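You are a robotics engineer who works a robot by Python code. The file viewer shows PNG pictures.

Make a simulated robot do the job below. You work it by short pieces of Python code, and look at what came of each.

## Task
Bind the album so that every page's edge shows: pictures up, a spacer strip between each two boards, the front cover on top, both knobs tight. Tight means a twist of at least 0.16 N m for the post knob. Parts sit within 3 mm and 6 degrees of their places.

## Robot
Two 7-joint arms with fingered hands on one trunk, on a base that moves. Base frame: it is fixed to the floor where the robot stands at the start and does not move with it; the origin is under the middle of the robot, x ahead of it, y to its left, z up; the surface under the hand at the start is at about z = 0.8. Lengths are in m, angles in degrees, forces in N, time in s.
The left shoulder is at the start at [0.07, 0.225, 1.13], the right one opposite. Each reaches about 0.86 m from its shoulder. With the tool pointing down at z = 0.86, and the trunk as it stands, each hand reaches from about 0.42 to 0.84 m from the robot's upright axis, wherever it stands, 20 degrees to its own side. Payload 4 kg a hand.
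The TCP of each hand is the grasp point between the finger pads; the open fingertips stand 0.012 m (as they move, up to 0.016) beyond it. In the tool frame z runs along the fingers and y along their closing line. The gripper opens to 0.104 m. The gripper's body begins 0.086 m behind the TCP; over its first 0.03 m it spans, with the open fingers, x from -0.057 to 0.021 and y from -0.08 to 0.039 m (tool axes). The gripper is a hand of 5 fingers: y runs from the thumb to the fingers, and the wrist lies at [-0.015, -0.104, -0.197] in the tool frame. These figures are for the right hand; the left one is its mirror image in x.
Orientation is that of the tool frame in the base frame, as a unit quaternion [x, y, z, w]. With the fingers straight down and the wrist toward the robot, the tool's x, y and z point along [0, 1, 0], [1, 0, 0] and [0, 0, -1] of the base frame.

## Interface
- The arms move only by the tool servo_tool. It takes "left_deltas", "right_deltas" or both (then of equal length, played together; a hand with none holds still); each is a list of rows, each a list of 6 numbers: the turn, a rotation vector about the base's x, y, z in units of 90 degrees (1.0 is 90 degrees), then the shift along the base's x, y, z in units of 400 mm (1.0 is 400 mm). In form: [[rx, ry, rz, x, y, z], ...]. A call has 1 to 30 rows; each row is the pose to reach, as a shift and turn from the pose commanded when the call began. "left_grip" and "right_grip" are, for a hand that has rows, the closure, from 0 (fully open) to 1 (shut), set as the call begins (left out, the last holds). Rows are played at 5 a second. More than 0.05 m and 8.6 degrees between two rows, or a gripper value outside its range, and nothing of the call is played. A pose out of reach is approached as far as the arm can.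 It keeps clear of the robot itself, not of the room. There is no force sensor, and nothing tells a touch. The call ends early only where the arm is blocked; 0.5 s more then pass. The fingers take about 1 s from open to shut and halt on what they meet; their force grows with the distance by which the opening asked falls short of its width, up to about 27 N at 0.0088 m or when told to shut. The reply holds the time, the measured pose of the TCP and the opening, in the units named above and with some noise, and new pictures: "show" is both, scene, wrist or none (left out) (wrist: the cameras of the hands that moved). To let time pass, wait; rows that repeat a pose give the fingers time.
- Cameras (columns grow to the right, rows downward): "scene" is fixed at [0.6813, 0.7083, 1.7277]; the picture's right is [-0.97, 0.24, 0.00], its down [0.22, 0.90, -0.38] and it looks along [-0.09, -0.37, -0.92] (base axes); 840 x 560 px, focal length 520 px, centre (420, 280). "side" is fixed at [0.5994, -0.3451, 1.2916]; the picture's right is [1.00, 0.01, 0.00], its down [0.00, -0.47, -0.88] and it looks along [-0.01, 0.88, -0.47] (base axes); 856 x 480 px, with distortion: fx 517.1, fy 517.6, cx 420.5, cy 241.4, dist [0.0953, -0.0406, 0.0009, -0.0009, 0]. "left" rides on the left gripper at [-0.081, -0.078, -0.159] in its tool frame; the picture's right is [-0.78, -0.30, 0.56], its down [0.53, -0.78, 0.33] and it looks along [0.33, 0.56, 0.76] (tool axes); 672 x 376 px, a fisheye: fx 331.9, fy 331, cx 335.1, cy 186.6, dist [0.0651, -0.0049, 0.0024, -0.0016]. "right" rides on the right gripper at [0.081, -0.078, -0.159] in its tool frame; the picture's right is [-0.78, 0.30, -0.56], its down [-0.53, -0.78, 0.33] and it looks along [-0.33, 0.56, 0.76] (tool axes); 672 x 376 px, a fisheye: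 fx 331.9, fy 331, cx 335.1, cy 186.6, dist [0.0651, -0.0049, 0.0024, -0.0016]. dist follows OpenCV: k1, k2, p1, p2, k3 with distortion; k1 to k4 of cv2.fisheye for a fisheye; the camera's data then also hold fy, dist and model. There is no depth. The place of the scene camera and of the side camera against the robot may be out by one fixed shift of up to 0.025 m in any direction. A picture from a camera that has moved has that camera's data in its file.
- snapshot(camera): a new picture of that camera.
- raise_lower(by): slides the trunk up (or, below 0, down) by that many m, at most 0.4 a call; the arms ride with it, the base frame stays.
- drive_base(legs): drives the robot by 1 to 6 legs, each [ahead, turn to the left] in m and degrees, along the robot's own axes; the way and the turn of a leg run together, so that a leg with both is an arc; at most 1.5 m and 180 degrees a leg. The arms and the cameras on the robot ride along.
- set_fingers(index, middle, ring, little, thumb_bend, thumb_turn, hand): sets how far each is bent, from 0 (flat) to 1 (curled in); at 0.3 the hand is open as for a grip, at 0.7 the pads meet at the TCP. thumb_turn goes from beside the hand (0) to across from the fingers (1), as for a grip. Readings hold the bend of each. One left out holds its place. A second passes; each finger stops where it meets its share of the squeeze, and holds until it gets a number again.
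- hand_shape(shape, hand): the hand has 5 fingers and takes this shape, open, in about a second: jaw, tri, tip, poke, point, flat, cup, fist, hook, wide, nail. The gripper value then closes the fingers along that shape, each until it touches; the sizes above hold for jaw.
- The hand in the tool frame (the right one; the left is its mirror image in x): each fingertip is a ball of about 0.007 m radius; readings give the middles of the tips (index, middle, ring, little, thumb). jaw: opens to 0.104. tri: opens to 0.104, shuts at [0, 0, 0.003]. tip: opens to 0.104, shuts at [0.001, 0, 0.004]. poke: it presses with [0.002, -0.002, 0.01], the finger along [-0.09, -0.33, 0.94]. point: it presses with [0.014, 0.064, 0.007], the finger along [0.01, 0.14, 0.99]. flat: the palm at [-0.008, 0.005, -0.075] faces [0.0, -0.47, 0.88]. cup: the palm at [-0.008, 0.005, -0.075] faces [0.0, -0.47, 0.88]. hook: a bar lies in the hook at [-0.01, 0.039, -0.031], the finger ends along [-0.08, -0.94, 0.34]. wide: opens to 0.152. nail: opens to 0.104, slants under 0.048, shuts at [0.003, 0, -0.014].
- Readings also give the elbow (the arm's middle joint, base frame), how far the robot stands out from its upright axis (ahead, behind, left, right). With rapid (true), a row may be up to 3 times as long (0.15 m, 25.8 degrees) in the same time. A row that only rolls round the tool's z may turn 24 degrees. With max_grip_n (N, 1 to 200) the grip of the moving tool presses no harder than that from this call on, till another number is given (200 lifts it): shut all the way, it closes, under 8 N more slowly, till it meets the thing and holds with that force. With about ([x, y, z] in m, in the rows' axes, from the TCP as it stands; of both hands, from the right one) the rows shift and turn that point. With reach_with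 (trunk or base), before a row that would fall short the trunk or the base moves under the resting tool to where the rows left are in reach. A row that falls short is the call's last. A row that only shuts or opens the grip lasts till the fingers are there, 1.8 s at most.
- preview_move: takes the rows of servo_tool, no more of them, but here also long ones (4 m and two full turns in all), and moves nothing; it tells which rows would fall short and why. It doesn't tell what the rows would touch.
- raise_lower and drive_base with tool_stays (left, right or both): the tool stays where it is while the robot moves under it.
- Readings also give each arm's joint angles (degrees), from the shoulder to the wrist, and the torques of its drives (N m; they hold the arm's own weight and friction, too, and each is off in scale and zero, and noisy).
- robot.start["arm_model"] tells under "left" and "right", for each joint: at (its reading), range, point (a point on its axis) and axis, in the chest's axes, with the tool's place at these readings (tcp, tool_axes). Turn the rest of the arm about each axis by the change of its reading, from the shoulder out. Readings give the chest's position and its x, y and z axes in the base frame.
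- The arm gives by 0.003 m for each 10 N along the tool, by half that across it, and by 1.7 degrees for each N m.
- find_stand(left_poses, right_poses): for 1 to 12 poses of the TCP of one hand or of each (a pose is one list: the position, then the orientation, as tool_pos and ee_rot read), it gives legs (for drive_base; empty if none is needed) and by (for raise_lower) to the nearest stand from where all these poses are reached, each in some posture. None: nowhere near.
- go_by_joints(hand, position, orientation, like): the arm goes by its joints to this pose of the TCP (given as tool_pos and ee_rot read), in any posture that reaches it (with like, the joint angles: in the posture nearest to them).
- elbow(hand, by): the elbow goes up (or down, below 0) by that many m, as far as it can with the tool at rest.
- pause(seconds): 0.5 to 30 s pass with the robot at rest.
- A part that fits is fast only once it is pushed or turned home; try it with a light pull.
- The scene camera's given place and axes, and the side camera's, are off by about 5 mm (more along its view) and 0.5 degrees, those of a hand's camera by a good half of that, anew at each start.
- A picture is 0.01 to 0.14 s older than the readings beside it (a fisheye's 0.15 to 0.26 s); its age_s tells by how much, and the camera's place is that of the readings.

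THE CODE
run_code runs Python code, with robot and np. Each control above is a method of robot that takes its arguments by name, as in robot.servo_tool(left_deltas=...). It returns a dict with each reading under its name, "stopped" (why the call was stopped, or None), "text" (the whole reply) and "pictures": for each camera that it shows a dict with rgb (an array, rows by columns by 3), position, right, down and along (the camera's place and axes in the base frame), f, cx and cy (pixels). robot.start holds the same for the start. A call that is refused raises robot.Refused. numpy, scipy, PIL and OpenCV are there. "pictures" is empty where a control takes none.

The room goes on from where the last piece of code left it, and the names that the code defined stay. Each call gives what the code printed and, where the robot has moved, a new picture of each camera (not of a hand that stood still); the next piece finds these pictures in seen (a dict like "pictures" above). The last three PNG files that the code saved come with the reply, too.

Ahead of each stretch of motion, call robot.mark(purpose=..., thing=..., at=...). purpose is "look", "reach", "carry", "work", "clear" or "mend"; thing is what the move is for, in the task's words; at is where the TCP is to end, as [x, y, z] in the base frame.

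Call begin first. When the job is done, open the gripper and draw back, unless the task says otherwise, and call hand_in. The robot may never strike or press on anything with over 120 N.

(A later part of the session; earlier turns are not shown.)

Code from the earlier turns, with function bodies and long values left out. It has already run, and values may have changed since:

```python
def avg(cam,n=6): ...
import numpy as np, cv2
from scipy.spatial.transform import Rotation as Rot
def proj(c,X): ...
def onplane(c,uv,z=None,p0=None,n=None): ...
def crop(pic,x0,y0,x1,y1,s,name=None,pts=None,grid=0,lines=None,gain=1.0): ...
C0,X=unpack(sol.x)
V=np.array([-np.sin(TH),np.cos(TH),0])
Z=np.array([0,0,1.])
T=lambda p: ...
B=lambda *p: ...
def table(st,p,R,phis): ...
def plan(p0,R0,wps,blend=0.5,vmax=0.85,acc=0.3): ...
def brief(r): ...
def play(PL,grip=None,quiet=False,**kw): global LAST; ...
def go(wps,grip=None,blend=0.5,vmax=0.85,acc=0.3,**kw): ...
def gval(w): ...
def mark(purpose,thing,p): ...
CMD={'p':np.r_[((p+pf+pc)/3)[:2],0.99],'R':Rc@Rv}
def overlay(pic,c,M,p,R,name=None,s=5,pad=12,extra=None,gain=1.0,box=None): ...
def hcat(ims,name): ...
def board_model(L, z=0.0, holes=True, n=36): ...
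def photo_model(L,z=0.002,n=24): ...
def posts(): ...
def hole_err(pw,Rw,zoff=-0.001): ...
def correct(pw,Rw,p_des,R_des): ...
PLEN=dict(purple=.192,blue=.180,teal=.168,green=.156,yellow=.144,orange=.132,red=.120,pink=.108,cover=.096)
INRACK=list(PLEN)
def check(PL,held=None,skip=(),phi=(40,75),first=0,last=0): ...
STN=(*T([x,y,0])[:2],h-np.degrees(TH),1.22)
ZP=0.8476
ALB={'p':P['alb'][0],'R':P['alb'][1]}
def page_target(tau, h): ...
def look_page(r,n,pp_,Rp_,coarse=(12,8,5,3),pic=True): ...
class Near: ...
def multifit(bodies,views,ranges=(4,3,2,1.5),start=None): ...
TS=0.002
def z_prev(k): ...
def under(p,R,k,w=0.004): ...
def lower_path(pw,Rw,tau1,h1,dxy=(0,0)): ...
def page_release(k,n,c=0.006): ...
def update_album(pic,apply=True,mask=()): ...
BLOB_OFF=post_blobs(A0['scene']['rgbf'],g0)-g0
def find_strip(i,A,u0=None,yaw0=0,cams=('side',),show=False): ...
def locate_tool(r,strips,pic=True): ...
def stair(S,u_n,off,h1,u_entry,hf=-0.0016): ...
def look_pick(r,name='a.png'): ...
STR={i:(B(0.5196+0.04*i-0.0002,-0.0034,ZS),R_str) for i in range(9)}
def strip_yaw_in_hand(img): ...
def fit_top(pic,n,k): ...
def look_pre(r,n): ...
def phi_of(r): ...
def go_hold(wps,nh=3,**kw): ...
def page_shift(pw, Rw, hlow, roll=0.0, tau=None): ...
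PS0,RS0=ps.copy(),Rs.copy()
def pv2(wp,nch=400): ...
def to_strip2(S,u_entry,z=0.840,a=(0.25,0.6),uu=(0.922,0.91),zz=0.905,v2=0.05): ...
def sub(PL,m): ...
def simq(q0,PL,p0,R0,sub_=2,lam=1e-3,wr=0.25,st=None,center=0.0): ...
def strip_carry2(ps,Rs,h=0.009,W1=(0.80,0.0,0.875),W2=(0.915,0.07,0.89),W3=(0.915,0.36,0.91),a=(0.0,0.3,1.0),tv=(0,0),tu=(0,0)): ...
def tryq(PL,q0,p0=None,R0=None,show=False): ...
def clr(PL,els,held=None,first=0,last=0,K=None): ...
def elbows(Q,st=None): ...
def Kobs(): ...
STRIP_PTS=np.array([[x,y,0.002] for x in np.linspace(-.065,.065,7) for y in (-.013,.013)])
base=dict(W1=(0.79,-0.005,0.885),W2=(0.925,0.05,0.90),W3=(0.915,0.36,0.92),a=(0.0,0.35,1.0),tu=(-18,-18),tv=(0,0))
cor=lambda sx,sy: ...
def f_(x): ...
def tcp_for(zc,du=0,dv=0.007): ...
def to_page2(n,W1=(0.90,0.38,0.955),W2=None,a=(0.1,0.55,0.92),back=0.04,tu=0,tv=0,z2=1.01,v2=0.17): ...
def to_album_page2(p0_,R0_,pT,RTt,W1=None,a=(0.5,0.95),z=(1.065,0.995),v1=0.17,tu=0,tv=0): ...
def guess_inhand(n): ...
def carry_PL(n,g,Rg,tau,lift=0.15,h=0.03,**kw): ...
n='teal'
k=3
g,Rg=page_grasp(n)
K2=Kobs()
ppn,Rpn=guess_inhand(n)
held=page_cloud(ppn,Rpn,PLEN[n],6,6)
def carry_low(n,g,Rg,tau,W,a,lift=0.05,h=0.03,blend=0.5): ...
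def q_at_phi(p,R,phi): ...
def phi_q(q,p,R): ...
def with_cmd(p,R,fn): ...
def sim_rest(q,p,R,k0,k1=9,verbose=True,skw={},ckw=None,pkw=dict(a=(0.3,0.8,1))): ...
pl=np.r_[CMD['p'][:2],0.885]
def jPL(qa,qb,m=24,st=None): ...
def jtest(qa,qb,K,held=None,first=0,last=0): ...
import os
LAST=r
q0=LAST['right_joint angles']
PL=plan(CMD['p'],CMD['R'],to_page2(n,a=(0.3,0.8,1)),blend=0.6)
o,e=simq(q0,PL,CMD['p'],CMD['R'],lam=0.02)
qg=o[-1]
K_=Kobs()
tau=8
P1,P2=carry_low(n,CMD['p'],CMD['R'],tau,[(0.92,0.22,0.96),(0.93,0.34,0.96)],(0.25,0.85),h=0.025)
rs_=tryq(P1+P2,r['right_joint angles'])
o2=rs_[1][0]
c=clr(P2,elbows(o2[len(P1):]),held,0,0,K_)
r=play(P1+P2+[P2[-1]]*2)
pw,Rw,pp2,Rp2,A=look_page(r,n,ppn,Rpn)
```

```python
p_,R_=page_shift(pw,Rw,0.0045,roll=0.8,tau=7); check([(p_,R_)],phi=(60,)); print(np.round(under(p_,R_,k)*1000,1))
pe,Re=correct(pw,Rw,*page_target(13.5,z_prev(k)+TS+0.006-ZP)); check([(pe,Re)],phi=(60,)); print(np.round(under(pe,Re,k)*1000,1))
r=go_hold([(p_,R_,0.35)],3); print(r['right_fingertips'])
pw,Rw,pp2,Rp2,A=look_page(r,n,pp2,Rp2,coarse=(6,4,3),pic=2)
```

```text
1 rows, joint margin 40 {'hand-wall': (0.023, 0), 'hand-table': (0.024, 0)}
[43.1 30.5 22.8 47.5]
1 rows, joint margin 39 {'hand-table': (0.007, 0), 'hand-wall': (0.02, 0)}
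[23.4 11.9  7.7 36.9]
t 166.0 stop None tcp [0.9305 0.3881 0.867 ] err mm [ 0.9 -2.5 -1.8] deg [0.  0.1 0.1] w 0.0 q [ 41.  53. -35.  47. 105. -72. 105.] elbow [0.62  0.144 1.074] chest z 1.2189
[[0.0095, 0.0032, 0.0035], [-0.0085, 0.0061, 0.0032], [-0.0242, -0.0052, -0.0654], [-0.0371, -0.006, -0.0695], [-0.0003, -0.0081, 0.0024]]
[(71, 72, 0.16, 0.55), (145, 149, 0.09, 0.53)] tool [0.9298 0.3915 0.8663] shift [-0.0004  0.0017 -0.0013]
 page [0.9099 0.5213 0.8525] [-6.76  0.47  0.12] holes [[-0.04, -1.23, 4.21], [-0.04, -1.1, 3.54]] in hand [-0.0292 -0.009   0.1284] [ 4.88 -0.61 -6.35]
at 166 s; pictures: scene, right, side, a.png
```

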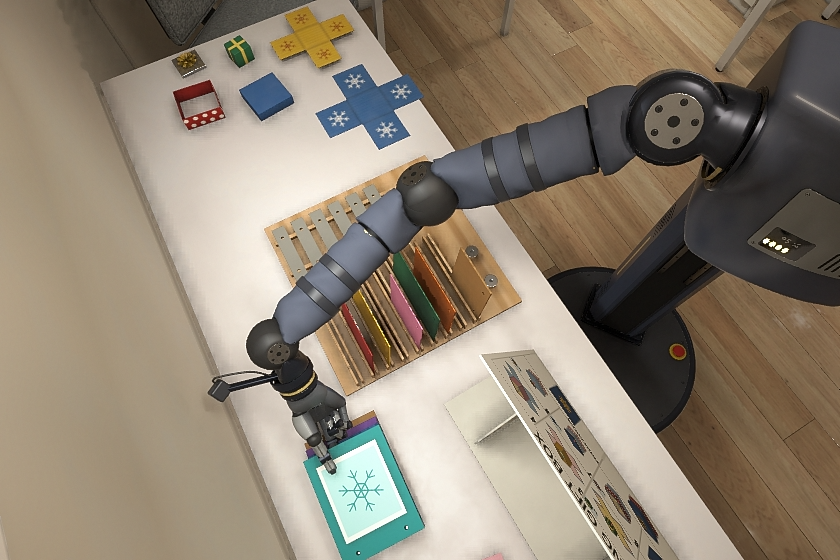

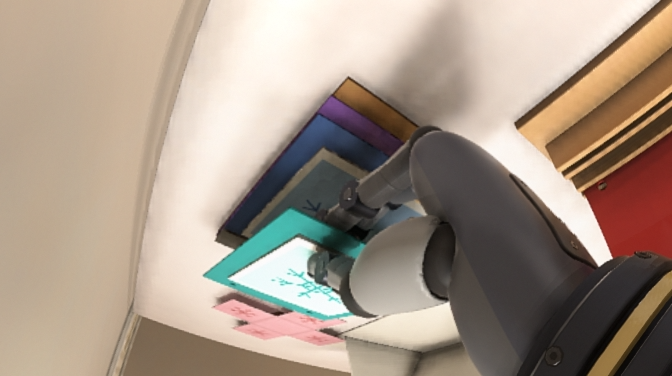

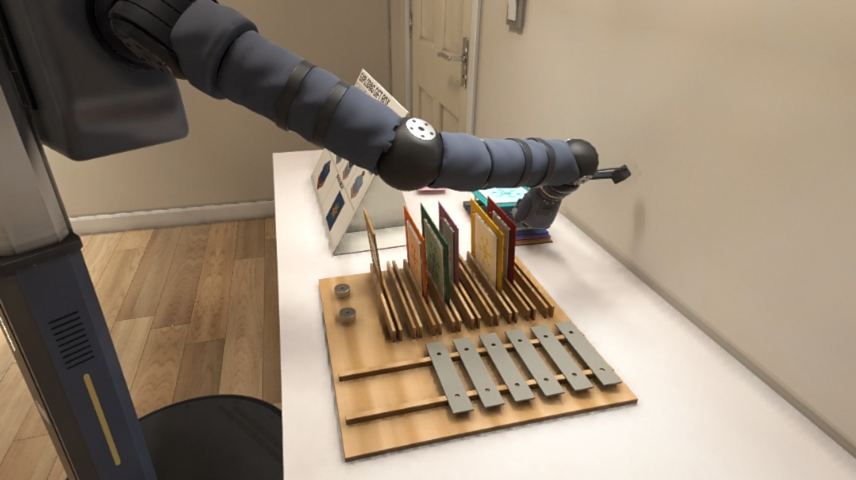

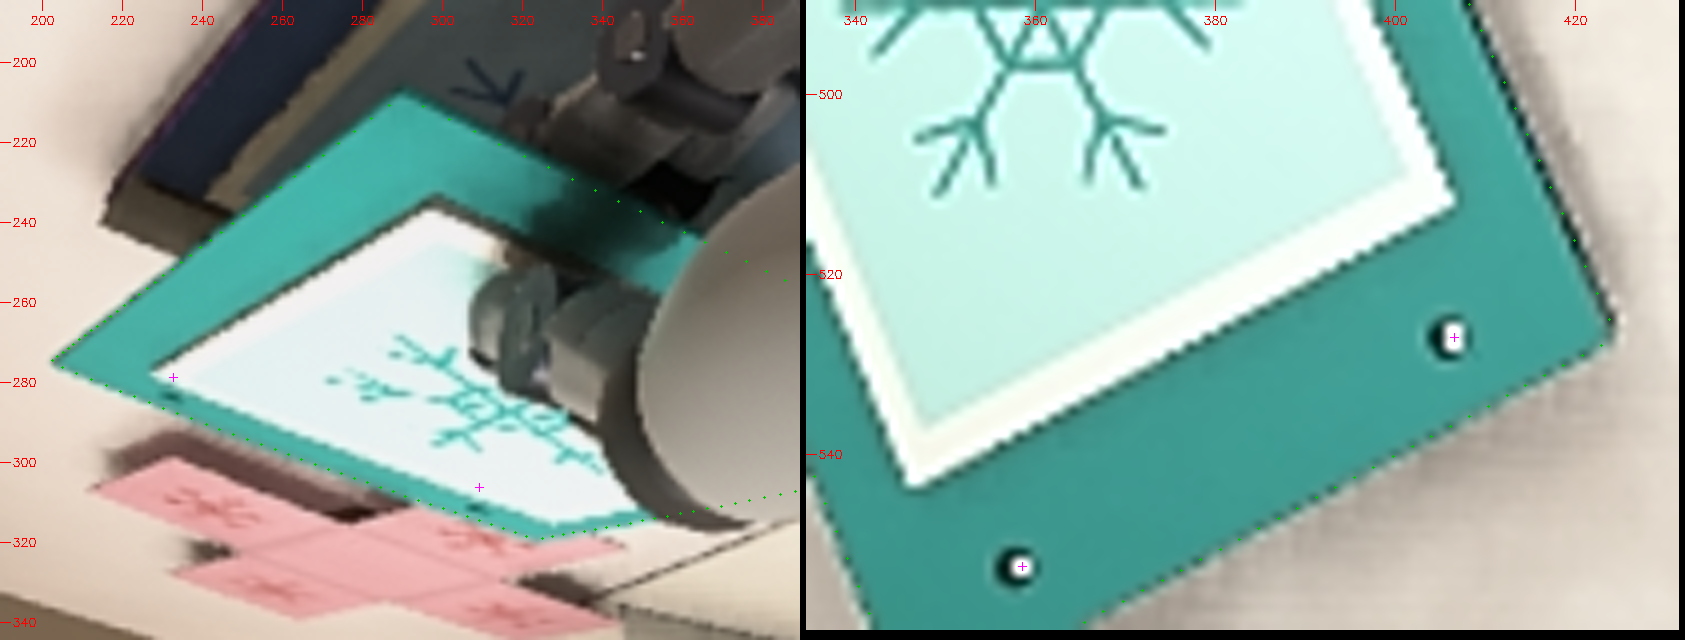

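```python
def holes_direct(pic,pw,Rw,show=False):
    c=C0['scene']; img=pic['rgbf']; out=[]; ims=[]
    H=sorted([pw+Rw@np.array([s*.04,0,-0.0007]) for s in (-1,1)],key=lambda h:T(h)[0])
    for h,p in zip(H,posts()):
        uv=proj(c,[h])[0]; x0,y0=int(round(uv[0]))-6,int(round(uv[1]))-6; P=img[y0:y0+13,x0:x0+13]; yy,xx=np.mgrid[y0:y0+13,x0:x0+13]
        ch=P-P.mean(-1,keepdims=True)
        for it in range(3):
            rr=np.hypot(xx-uv[0],yy-uv[1]); ref=np.median(ch[(rr>4)&(rr<5.5)],axis=0); w=(1-ch@ref/(ref@ref))*np.clip(4.2-rr,0,1)
            uv=np.array([(w*xx).sum(),(w*yy).sum()])/w.sum()
        X=onplane(c,[uv],z=h[2])[0]; out.append((ALB['R'].T@(X-p))[:2]*1000); ims.append(w)
    if show: print(np.round(ims[0][2:11,2:11],1))
    return np.round(out,2)
print(holes_direct(A['scene'],pw,Rw,True),hole_err(pw,Rw), BLOB_OFF)
```

```text
[[ 0.   0.  -0.  -0.  -0.  -0.  -0.  -0.  -0. ]
 [ 0.  -0.   0.   0.   0.   0.   0.  -0.  -0. ]
 [-0.   0.   0.   0.1  0.2  0.1  0.   0.  -0. ]
 [ 0.   0.   0.2  0.4  0.5  0.3  0.2  0.   0. ]
 [ 0.   0.1  0.3  0.6  1.   0.8  0.3  0.1  0. ]
 [ 0.   0.1  0.4  0.7  1.   0.9  0.3  0.1  0. ]
 [ 0.   0.1  0.3  0.6  1.   0.8  0.3  0.1  0. ]
 [ 0.   0.   0.2  0.4  0.5  0.4  0.2  0.  -0. ]
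 [-0.   0.   0.   0.1  0.2  0.1  0.  -0.  -0. ]]
[[ 0.6  -0.56]
 [ 0.65 -0.49]] [[-0.04 -1.23  4.21]
 [-0.04 -1.1   3.54]] [[-0.1068  0.0437]
 [ 0.054  -0.0842]]
at 166 s; pictures: none, as the robot has not moved
```

```python
def page_enter(dxy,depth,nh=2):
    d=ALB['R']@np.array([dxy[0],dxy[1],0])/1000; p1=CMD['p']+d-0.0005*Z
    PL=[(p1,CMD['R'])]*2+plan(p1,CMD['R'],[(CMD['p']+d-depth*Z,CMD['R'],0.05)])
    return play(PL+[PL[-1]]*nh)
r=page_enter((-0.5,0.65),0.012); print(r['right_fingertips'])
pw,Rw,pp2,Rp2,A=look_page(r,n,pp2,Rp2,coarse=(6,4,3),pic=2); print(holes_direct(A['scene'],pw,Rw))
```

```text
t 168.1 stop None tcp [0.9275 0.3929 0.8571] err mm [-1.7  1.6  0.3] deg [ 0.   0.1 -0.1] w 0.0 q [ 40.  52. -35.  46. 104. -72. 104.] elbow [0.62  0.148 1.069] chest z 1.2189
[[0.0095, 0.0032, 0.0035], [-0.0085, 0.0061, 0.0032], [-0.0242, -0.0052, -0.0654], [-0.0371, -0.006, -0.0695], [-0.0003, -0.0081, 0.0024]]
[(68, 70, 0.2, 0.19), (149, 149, 0.08, 0.16)] tool [0.9286 0.3935 0.8582] shift [-0.      0.0008  0.0009]
 page [0.9088 0.5229 0.8453] [-6.56  0.9   0.15] holes [[-1.16, 0.28, -2.62], [-1.17, 0.42, -3.88]] in hand [-0.029  -0.0096  0.1279] [ 4.93 -0.64 -6.03]
[[-0.46  0.22]
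 [-0.51  0.58]]
at 168 s; pictures: scene, right, side, a.png
```

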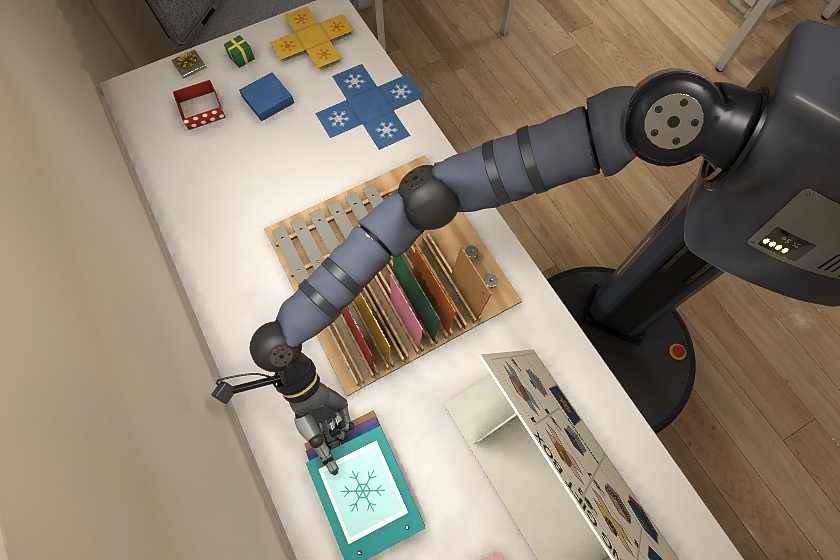

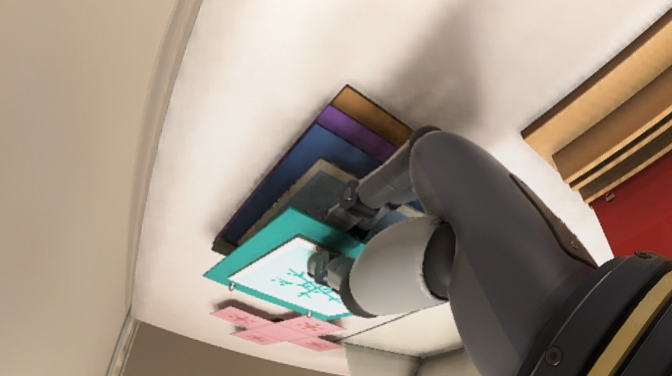

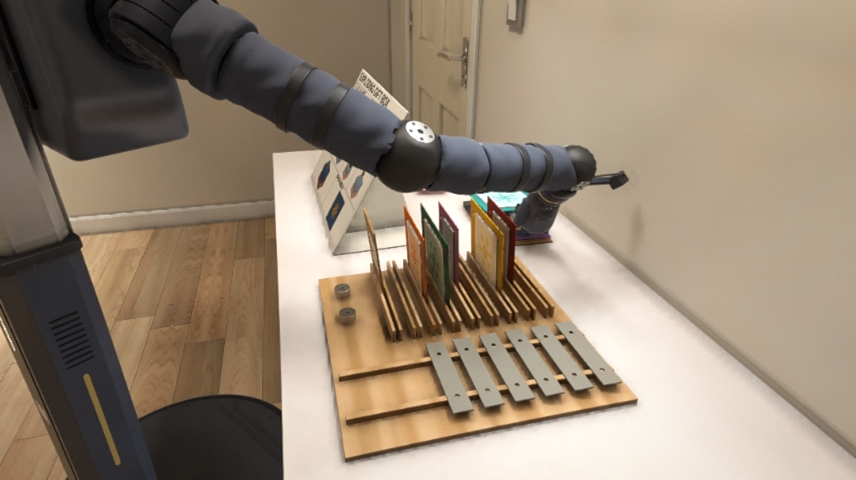

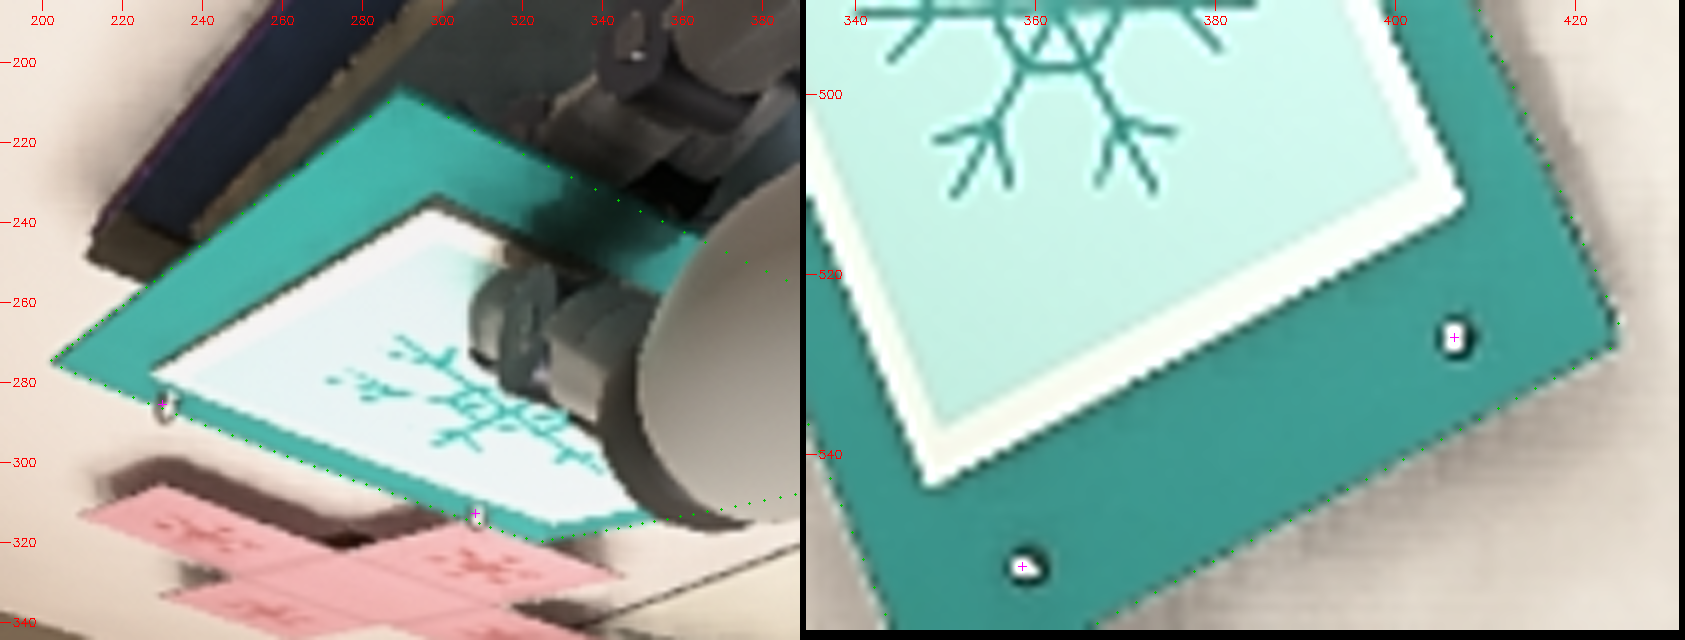

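```python
def page_down(pw,Rw,k,dxy,dz=-0.0015,cmin=0.008,gap=0.006,taumax=21):
    for t1 in np.arange(11,taumax+0.1,0.5):
        wp=lower_path(pw+dz*Z,Rw,t1,z_prev(k)+TS+gap-ZP,dxy=np.array(dxy)/1000); c=under(wp[-1][0],wp[-1][1],k).min()
        if c>=cmin: break
    print('tau',t1,'clear',round(c,4)); check([w[:2] for w in wp],phi=(50,65)); return wp
wp=page_down(pw,Rw,k,(0.5,-0.3))
PL=plan(CMD['p'],CMD['R'],wp,blend=0.05); r=play(PL+[PL[-1]])
pw,Rw,pp2,Rp2,A=look_page(r,n,pp2,Rp2,coarse=(8,6,4,3),pic=2)
```

```text
tau 14.0 clear 0.0086
6 rows, joint margin 41 {'hand-table': (0.008, 5), 'hand-wall': (0.022, 5), 'arm-red': (0.034, 0)}
t 169.6 stop None tcp [0.9303 0.3939 0.8506] err mm [0.4 0.  1.2] deg [ 0.3 -0.1  0.2] w 0.0 q [ 43.  53. -39.  48.  98. -72. 110.] elbow [0.627 0.149 1.076] chest z 1.2189
[(70, 73, 0.14, 0.12), (146, 150, 0.07, 0.32)] tool [0.9293 0.3951 0.852 ] shift [-0.0006  0.0013  0.0015]
 page [0.9095 0.5225 0.8222] [-13.73   0.48   0.19] holes [[-0.51, -0.14, -26.07], [-0.51, 0.04, -26.76]] in hand [-0.029  -0.009   0.1288] [ 5.05 -0.73 -6.35]
at 170 s; pictures: scene, right, side, a.png
```

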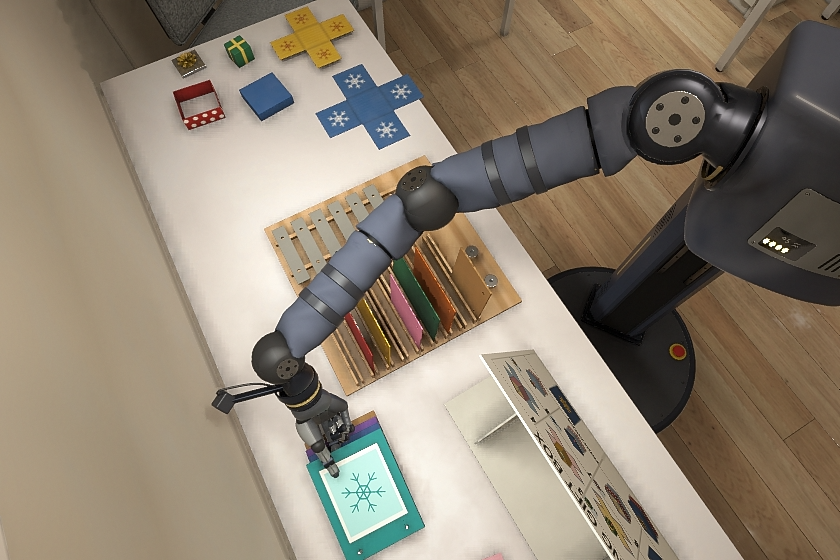

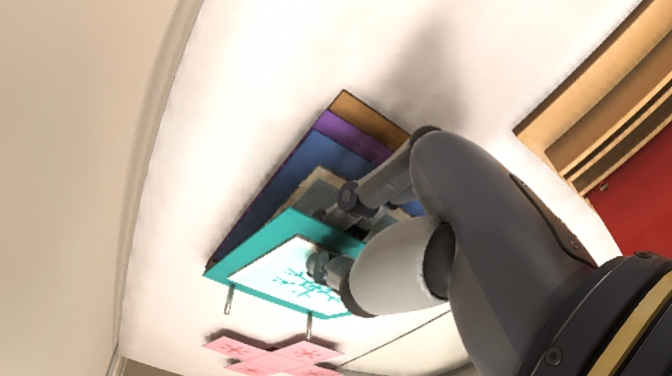

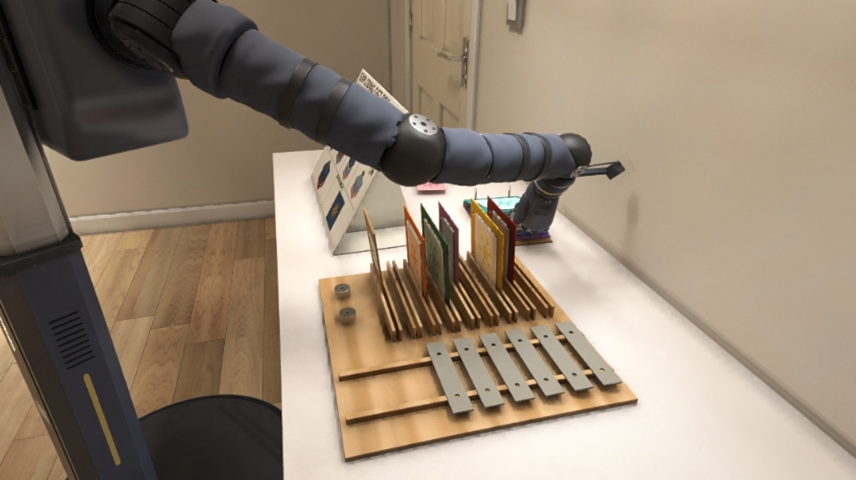

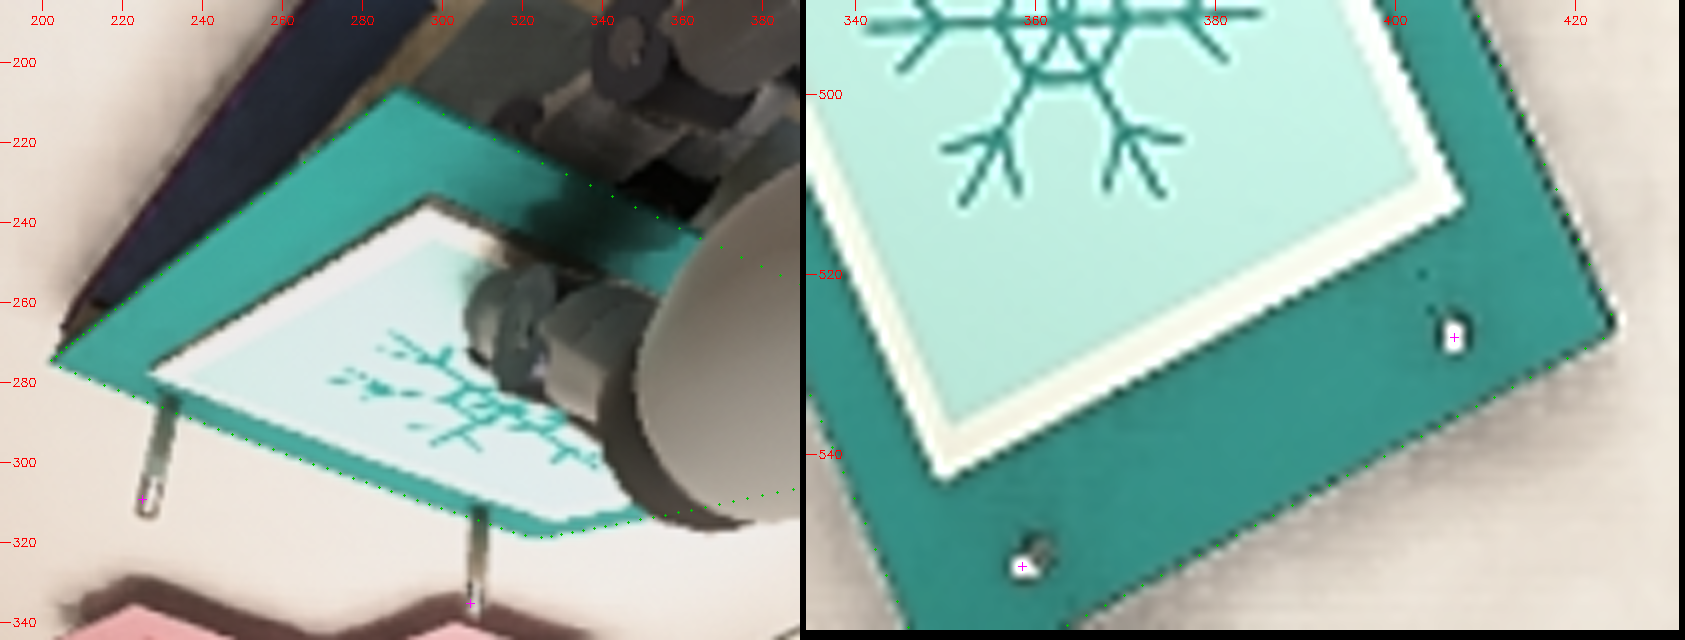

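```python
r=page_release(k,n)
S_=avg('scene',8); update_album(S_); ALB['p']=ALB['p']+0.00015*V; TOP=fit_top(S_,n,k)
Asd={'side':avg('side',6)}
for i in range(3,6): STR[i]=find_strip(i,Asd)
hcat([crop(S_,290,390,440,560,4),crop(Asd['side'],440,160,600,260,5)],'a.png'); print(phi_of(r))
```

```text
t 172.9 stop None tcp [0.9283 0.3495 0.8867] err mm [ 1.  -0.9  0.4] deg [-0.2  0.  -0.3] w 0.0153 q [ 56.  57. -52.  58.  78. -87. 129.] elbow [0.645 0.152 1.12 ] chest z 1.2194
blobs [0.9093 0.5232 0.8476] -3.58 gap 0.0802 | with edge [0.9092 0.523  0.8028] -3.53 [(39, 44, 0.17, 0.18)]
top page [ 0.2306 -0.1295  0.    ] [0.   0.   0.26] [(228, 228, 0.16, 0.31)]
strip 3 [ 0.6394 -0.0035  0.8202] -0.22 [(121, 124, 0.13, 0.09)]
strip 4 [ 0.6793 -0.0036  0.8202] -0.18 [(123, 124, 0.11, 0.09)]
strip 5 [ 0.7193 -0.0035  0.8202] -0.17 [(123, 126, 0.1, 0.14)]
73.0
at 173 s; pictures: scene, right, side, a.png
```

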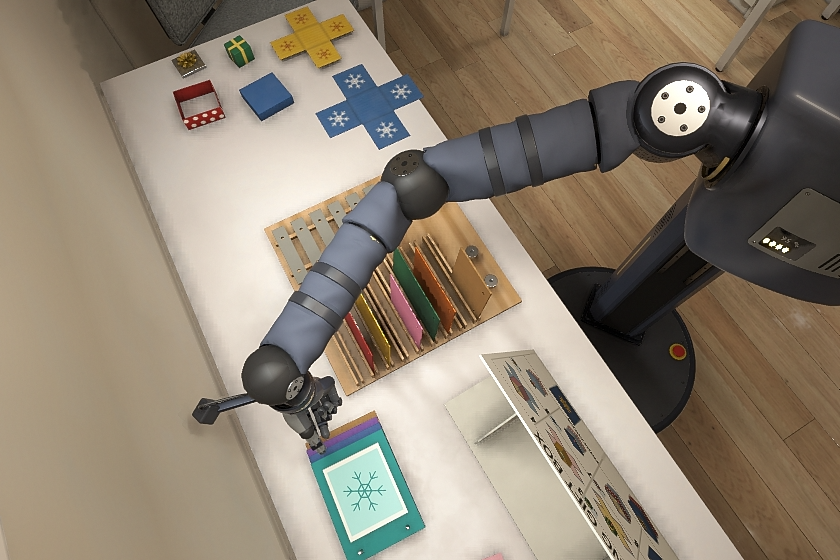

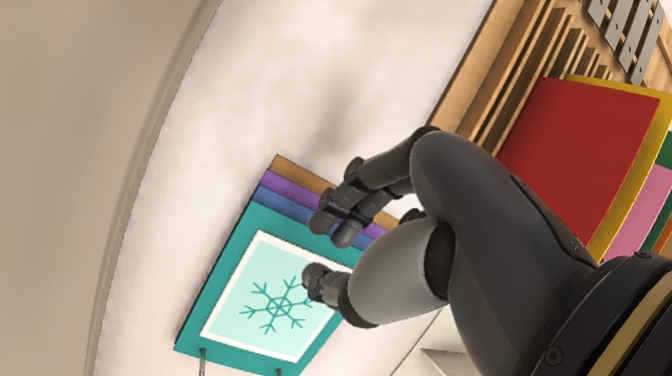

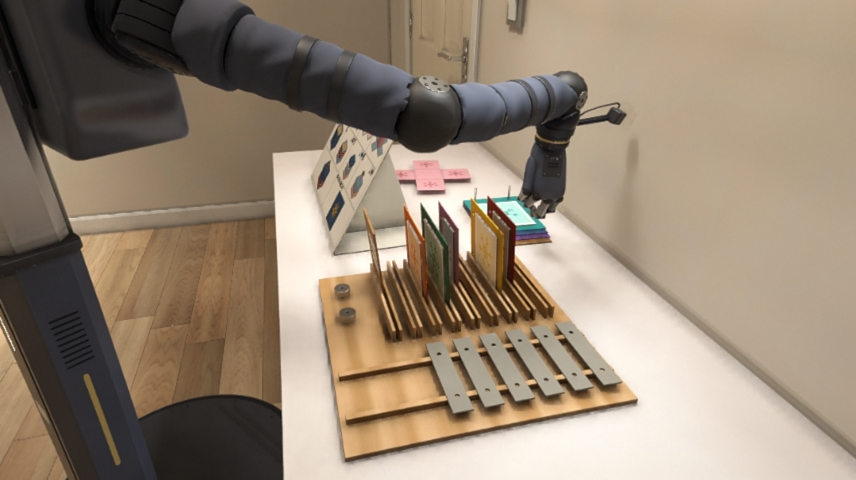

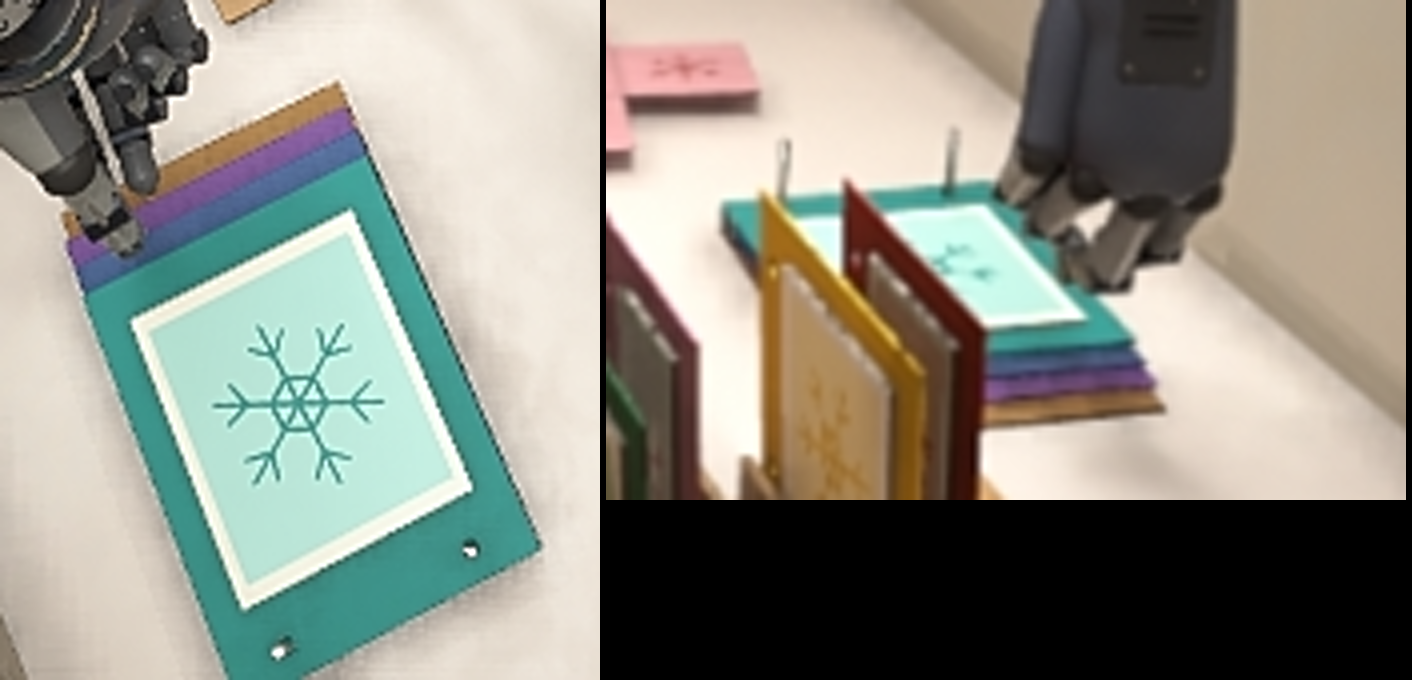

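```python
def fplan(p0,R0,wps,step=0.8):
    P=[p0]; Q=[Rot.from_matrix(R0).as_quat()]; pa,Ra_=p0,R0
    for w in wps:
        rv=Rot.from_matrix(w[1]@Ra_.T).as_rotvec(); d=max(np.linalg.norm(w[0]-pa)/0.05,np.degrees(np.linalg.norm(rv))/8.6); m=max(int(np.ceil(d/step)),1); s=np.arange(1,m+1)/m
        P+=list(pa+np.outer(s,w[0]-pa)); Q+=list((Rot.from_rotvec(np.outer(s,rv))*Rot.from_matrix(Ra_)).as_quat()); pa,Ra_=w[0],w[1]
    return list(zip(P[1:],Rot.from_quat(Q[1:]).as_matrix()))
def plen(p0,R0,wps):
    s=0
    for w in wps: s+=max(np.linalg.norm(w[0]-p0)/0.05,np.degrees(Rot.from_matrix(w[1]@R0.T).magnitude())/8.6); p0,R0=w[0],w[1]
    return s
K_=Kobs(); i=3; S=STR[i]; u_entry=T(S[0])[0]+0.0195; p0,R0=CMD['p'],CMD['R']
for ph in (73,45,38,30):
    qa=q_at_phi(p0,R0,ph)
    for kw in [{},dict(a=(0.6,1.0)),dict(a=(0.1,0.2)),dict(zz=0.875,a=(0.4,0.8))]:
        wp=to_strip2(S,u_entry-0.001,z=0.832,**kw); PL=fplan(p0,R0,wp); o,e=simq(qa,PL,p0,R0,lam=0.02,sub_=1,center=0.008); c=clr(PL,elbows(o),None,0,4,K_)
        print(ph,kw,round(plen(p0,R0,wp),1),np.round(o[-1]),'q2max',round(o[:,1].max()),'j6min',round(o[:,5].min()),phi_q(o[-1],*PL[-1]),{k_:v for k_,v in c.items() if v[0]<0.025})
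```

```text
73 {} 14.2 [  78.  135. -129.  114.   14.  -12.   75.] q2max 135 j6min -87 129.0 {'hand-wall': (0.022, 0)}
73 {'a': (0.6, 1.0)} 18.8 [  80.  136. -129.  114.   23.  -12.   65.] q2max 137 j6min -87 127.0 {'hand-wall': (0.021, 0)}
73 {'a': (0.1, 0.2)} 17.7 [  77.  134. -129.  114.   12.  -12.   78.] q2max 135 j6min -87 130.0 {'hand-wall': (0.021, 0)}
73 {'zz': 0.875, 'a': (0.4, 0.8)} 16.3 [  77.  134. -129.  114.   13.  -12.   77.] q2max 135 j6min -86 130.0 {'hand-wall': (0.022, 0)}
45 {} 14.2 [-61.  20.  60. 114.  60. -46.  -3.] q2max 80 j6min -100 77.0 {'hand-wall': (0.022, 0)}
45 {'a': (0.6, 1.0)} 18.8 [  81.  137. -129.  114.   26.  -13.   61.] q2max 137 j6min -99 126.0 {'hand-wall': (0.021, 0)}
45 {'a': (0.1, 0.2)} 17.7 [-61.  20.  60. 114.  60. -46.  -4.] q2max 76 j6min -100 77.0 {'hand-wall': (0.021, 0)}
45 {'zz': 0.875, 'a': (0.4, 0.8)} 16.3 [-63.  21.  59. 114.  60. -44.  -2.] q2max 86 j6min -99 79.0 {'hand-wall': (0.022, 0)}
38 {} 14.2 [-58.  19.  61. 114.  59. -49.  -6.] q2max 72 j6min -102 73.0 {'hand-wall': (0.022, 0)}
38 {'a': (0.6, 1.0)} 18.8 [-60.  19.  60. 114.  59. -47.  -5.] q2max 78 j6min -102 75.0 {'hand-wall': (0.021, 0)}
38 {'a': (0.1, 0.2)} 17.7 [-57.  18.  61. 114.  59. -50.  -7.] q2max 70 j6min -103 72.0 {'hand-wall': (0.021, 0)}
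38 {'zz': 0.875, 'a': (0.4, 0.8)} 16.3 [-63.  21.  59. 114.  60. -44.  -2.] q2max 73 j6min -102 80.0 {'hand-wall': (0.022, 0)}
30 {} 14.2 [-54.  16.  63. 114.  58. -53.  -9.] q2max 66 j6min -105 67.0 {'hand-wall': (0.022, 0)}
30 {'a': (0.6, 1.0)} 18.8 [-56.  17.  62. 114.  59. -51.  -8.] q2max 69 j6min -105 70.0 {'hand-wall': (0.021, 0)}
30 {'a': (0.1, 0.2)} 17.7 [-52.  16.  64. 114.  58. -54. -10.] q2max 65 j6min -106 65.0 {'hand-wall': (0.021, 0)}
30 {'zz': 0.875, 'a': (0.4, 0.8)} 16.3 [-59.  19.  61. 114.  59. -48.  -5.] q2max 66 j6min -105 74.0 {'hand-wall': (0.022, 0)}
at 173 s; pictures: none, as the robot has not moved
```

```python
pg_=B(T(S[0])[0]-0.0095,-0.004,0.822)
def carry_from(pg_,Rk,**kw): return with_cmd(pg_,Rk,lambda:strip_carry2(PS0,RS0,**kw))
for ph in (73,38,30):
    qa=q_at_phi(p0,R0,ph); wp=to_strip2(S,u_entry-0.001,z=0.832); Rk=wp[-1][1]; PL=fplan(p0,R0,wp+[(pg_,Rk)]); qs=simq(qa,PL,p0,R0,lam=0.02,sub_=1,center=0.008)[0][-1]
    for d in [{},dict(tu=(0,0)),dict(tu=(-8,-8),a=(0.2,0.7,1)),dict(tu=(0,0),a=(0.3,0.8,1)),dict(tu=(-20,-20),a=(0.15,0.6,1)),dict(tu=(0,0),tv=(-15,-15)),dict(tu=(10,10))]:
        kw={**base,**dict(tu=(-15,-15),a=(0.03,0.45,1.0),W1=(0.80,-0.005,0.885),W2=(0.91,0.05,0.90),W3=(0.912,0.36,0.925)),**d}
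        wp=carry_from(pg_,Rk,**kw); PL=fplan(pg_,Rk,wp); o,e=simq(qs,PL,pg_,Rk,lam=0.02,sub_=1,center=0.008); c=clr(PL,elbows(o),STRIP_PTS,3,3,K_)
        print(ph,d,round(plen(pg_,Rk,wp),1),np.round(o[-1]),'q2max',round(o[:,1].max()),'j6max',round(o[3:,5].max()),phi_q(o[-1],*PL[-1]),{k_:v for k_,v in c.items() if v[0]<0.02})
```

```text
73 {} 18.2 [ 60.  39. -56.  46.  98. -60. -60.] q2max 136 j6max -14 69.0 {}
73 {'tu': (0, 0)} 18.2 [-64. 147.   9.  78.  37.  25.  68.] q2max 147 j6max 50 149.0 {}
73 {'tu': (-8, -8), 'a': (0.2, 0.7, 1)} 19.0 [-66. 147.  10.  76.  36.  26.  69.] q2max 147 j6max 53 149.0 {}
73 {'tu': (0, 0), 'a': (0.3, 0.8, 1)} 19.0 [ 61.  40. -60.  46. -79.  59. 119.] q2max 136 j6max 79 72.0 {}
73 {'tu': (-20, -20), 'a': (0.15, 0.6, 1)} 18.5 [-66. 147.  10.  76.  36.  26.  69.] q2max 147 j6max 56 149.0 {}
73 {'tu': (0, 0), 'tv': (-15, -15)} 18.2 [ 66.  41. -74.  46. -68.  55. 118.] q2max 136 j6max 64 83.0 {}
73 {'tu': (10, 10)} 18.2 [ 60.  39. -58.  46. -81.  60. 120.] q2max 136 j6max 69 70.0 {}
38 {} 18.2 [ 52.  33. -32.  46.  78. -69. -61.] q2max 80 j6max -52 46.0 {}
38 {'tu': (0, 0)} 18.2 [ 52.  32. -30.  46.  76. -70. -61.] q2max 71 j6max -55 45.0 {}
38 {'tu': (-8, -8), 'a': (0.2, 0.7, 1)} 19.0 [ 53.  33. -32.  46.  78. -69. -61.] q2max 77 j6max -54 47.0 {}
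38 {'tu': (0, 0), 'a': (0.3, 0.8, 1)} 19.0 [ 52.  33. -31.  46.  77. -69. -61.] q2max 73 j6max -53 46.0 {}
38 {'tu': (-20, -20), 'a': (0.15, 0.6, 1)} 18.5 [-66. 141.  23.  80. 164. -18. -67.] q2max 141 j6max -18 149.0 {}
38 {'tu': (0, 0), 'tv': (-15, -15)} 18.2 [ 53.  33. -32.  46.  78. -69. -61.] q2max 70 j6max -40 47.0 {}
38 {'tu': (10, 10)} 18.2 [ 52.  32. -28.  46.  74. -71. -61.] q2max 66 j6max -54 43.0 {}
30 {} 18.2 [ 52.  32. -29.  46.  75. -70. -61.] q2max 74 j6max -57 44.0 {}
30 {'tu': (0, 0)} 18.2 [ 52.  31. -27.  46.  74. -71. -61.] q2max 68 j6max -58 42.0 {}
30 {'tu': (-8, -8), 'a': (0.2, 0.7, 1)} 19.0 [ 52.  32. -30.  46.  76. -70. -61.] q2max 75 j6max -58 45.0 {}
30 {'tu': (0, 0), 'a': (0.3, 0.8, 1)} 19.0 [ 52.  32. -28.  46.  75. -70. -61.] q2max 72 j6max -57 43.0 {}
30 {'tu': (-20, -20), 'a': (0.15, 0.6, 1)} 18.5 [ 52.  32. -30.  46.  77. -69. -61.] q2max 82 j6max -56 45.0 {}
30 {'tu': (0, 0), 'tv': (-15, -15)} 18.2 [ 52.  32. -30.  46.  76. -70. -61.] q2max 67 j6max -44 45.0 {}
30 {'tu': (10, 10)} 18.2 [ 51.  31. -25.  46.  72. -71. -61.] q2max 65 j6max -58 40.0 {}
at 173 s; pictures: none, as the robot has not moved
```

```python
def set_phi(ph):
    global LAST
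    t=table(STN,CMD['p'],CMD['R'],np.array([float(ph)])); by=float(t[2][0,2]-LAST['right_elbow'][2]); check([(CMD['p'],CMD['R'])],phi=(ph,))
    r=robot.elbow(hand='right',by=round(by,3)); LAST=r; brief(r); print('by',round(by,3),'phi',phi_of(r)); return r
def reach_strip(i,nxt):
    S=STR[i]; u_entry=T(S[0])[0]+0.0195
    wp=to_strip2(S,u_entry-0.001,z=0.832,uu=(0.915,0.90)); wp[-1]=(wp[-1][0],wp[-1][1],0.25); PL=plan(CMD['p'],CMD['R'],wp,blend=0.6)
    rs_=tryq(PL,LAST['right_joint angles']); o=rs_[1][0]; c=clr(PL,elbows(o),None,0,5,Kobs())
    print([np.round(x[0][-1]).astype(int).tolist() for x in rs_],'maxq2',round(o[:,1].max()),{k_:v for k_,v in c.items() if v[0]<0.03}, 'end',[np.round(T(p),3).tolist() for p,R in PL[-5:]])
    assert all(x[0][:,1].max()<84 for x in rs_) and min(v[0] for v in c.values())>0.012
    r=play(PL+[PL[-1]]*3,grip=gval(0.031)); off=locate_tool(r,[STR[j] for j in [i]+nxt]); return r,S,u_entry,off
mark('reach','spacer strip',pg_)
r=set_phi(35)
r,S,u_entry,off=reach_strip(3,[4,5])
```

```text
1 rows, joint margin 11 {'hand-wall': (0.02, 0)}
t 174.3 stop None tcp [0.928  0.3503 0.886 ] err mm [ 0.7 -0.2 -0.3] deg [-0.1  0.1 -0.1] w 0.0153 q [  43.   42.  -10.   58.   47. -103.  121.] elbow [0.629 0.193 1.054] chest z 1.2189
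by -0.074 phi 38.0
[[-57, 19, 62, 113, 60, -49, -7], [-57, 19, 62, 113, 60, -50, -7], [-54, 17, 63, 113, 59, -53, -10]] maxq2 71 {'hand-wall': (0.021, 0)} end [[0.695, -0.001, 0.882], [0.662, -0.004, 0.865], [0.646, -0.004, 0.849], [0.639, -0.004, 0.838], [0.636, -0.003, 0.832]]
t 179.0 stop None tcp [ 0.6354 -0.0025  0.8318] err mm [-0.3  1.  -0.2] deg [ 0.2  0.  -0.1] w 0.0303 q [-50.  15.  65. 113.  58. -56. -12.] elbow [0.221 0.044 1.015] chest z 1.2194
[(56, 60, 0.13, 0.07), (48, 50, 0.12, 0.08), (56, 57, 0.11, 0.11)] tool [ 0.6359 -0.0018  0.8316] reading [ 0.6355 -0.0025  0.8318] off [ 0.3  1.7 -0.4] [ 0.18  0.16 -0.07]
at 179 s; pictures: scene, right, side, a.png
```

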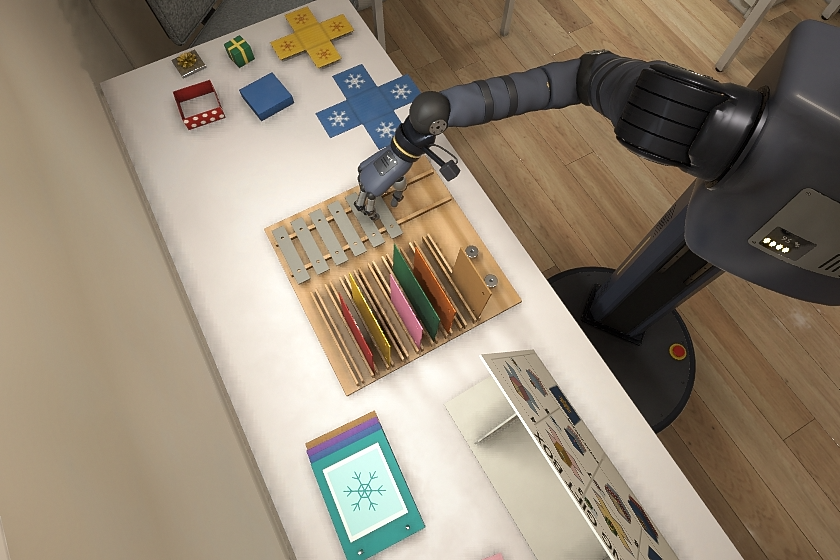

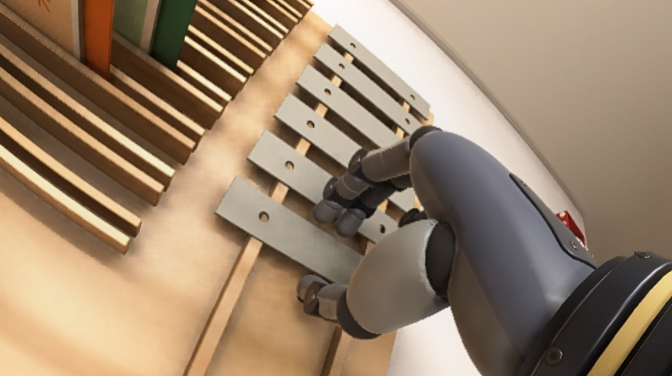

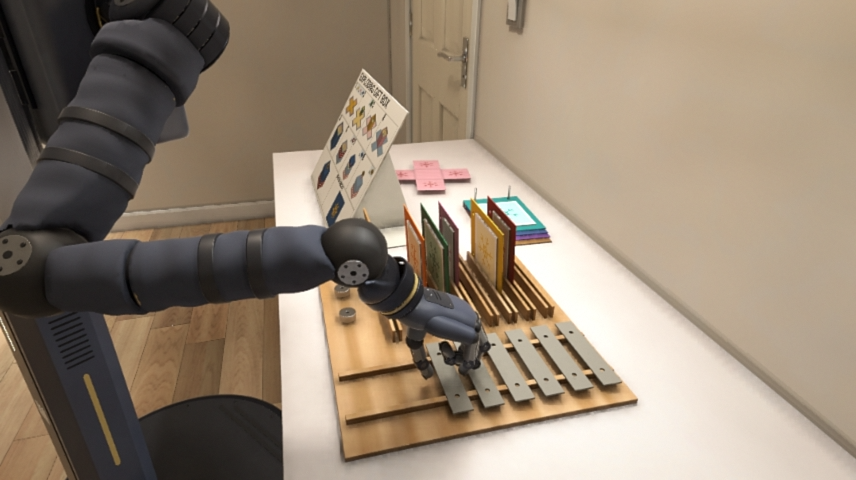

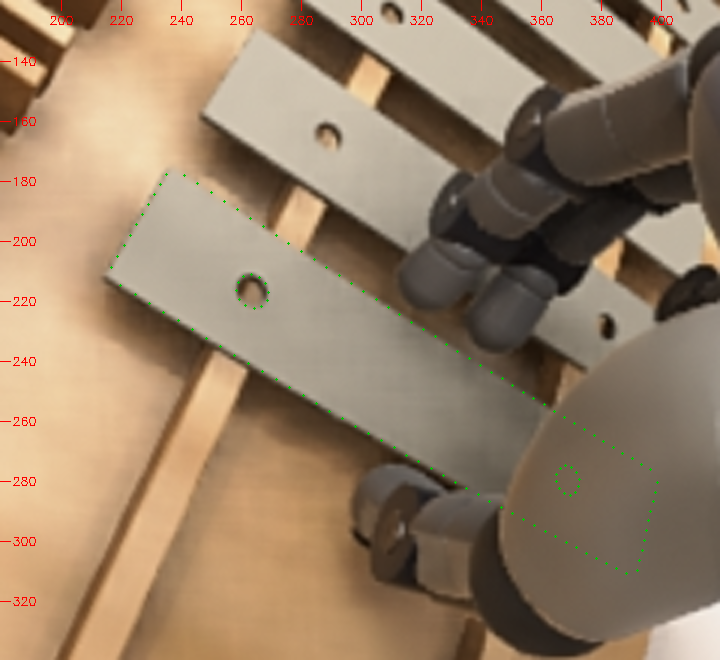

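```python
def pinch_strip(i,S,u_entry,off):
    u_n=T(STR[i+1][0])[0]-0.013 if i<8 else 9
    r=play(stair(S,u_n,off,0.003,u_entry))
    r=play([(CMD['p'],CMD['R'])]*3,grip=1.0,max_grip_n=6); print(r['right_fingertips'])
    A=look_pick(r); ps,Rs=strip_yaw_in_hand(A['right']['rgbf']); return r,ps,Rs
# stack height from the side view while it is free
As={c:avg(c,8) for c in ('side','scene')}
L=PLEN['teal']; M=np.r_[board_model(L,holes=False),photo_model(L)]
P,info=multifit({'pg':(TOP[1],TOP[2],[.001,.001,.004,1,1,1])},[(Near(As['scene']['rgbf']),C0['scene'],M,'pg',[],0.3),(Near(As['side']['rgbf']),C0['side'],M,'pg',[np.array([(465,195),(492,195),(518,222),(518,260),(465,260)])],0.3)],ranges=(2,1.5,1.2))
print(T(P['pg'][0]),z_prev(4),np.degrees(Rot.from_matrix(ALB['R'].T@P['pg'][1]).as_rotvec()),info)
im=overlay(As['side'],C0['side'],M,*P['pg'],s=10,box=(455,180,560,250),extra=proj(C0['side'],np.array(posts()))); hcat([im],'b.png')
r,ps,Rs=pinch_strip(3,S,u_entry,off)
```

```text
[0.9094 0.523  0.8166] 0.8148 [0.1478 1.0142 0.3208] [(228, 228, 0.22, 0.23), (113, 115, 0.14, 0.05)]
t 180.7 stop None tcp [ 0.6289 -0.0049  0.8237] err mm [-0.9  0.2  1.3] deg [ 0.2  0.  -0.1] w 0.0303 q [-50.  14.  64. 112.  58. -55. -13.] elbow [0.215 0.047 1.009] chest z 1.2194
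t 182.1 stop None tcp [ 0.6286 -0.0049  0.8224] err mm [-1.2  0.3  0. ] deg [ 0.2  0.  -0.1] w 0.0229 q [-50.  14.  64. 112.  58. -55. -13.] elbow [0.215 0.047 1.009] chest z 1.2194
[[0.0091, 0.0175, 0.0038], [-0.0073, 0.0187, 0.0036], [-0.0239, -0.0077, -0.0621], [-0.0365, -0.0082, -0.0682], [-0.0001, -0.0183, 0.0028]]
[ 0.6292 -0.0047  0.8219]
in hand [ 0.0004 -0.      0.0009] [ 2.48  0.08 -0.07] [(55, 57, 0.13, -0.0)]
at 182 s; pictures: scene, right, side, b.png, a.png
```

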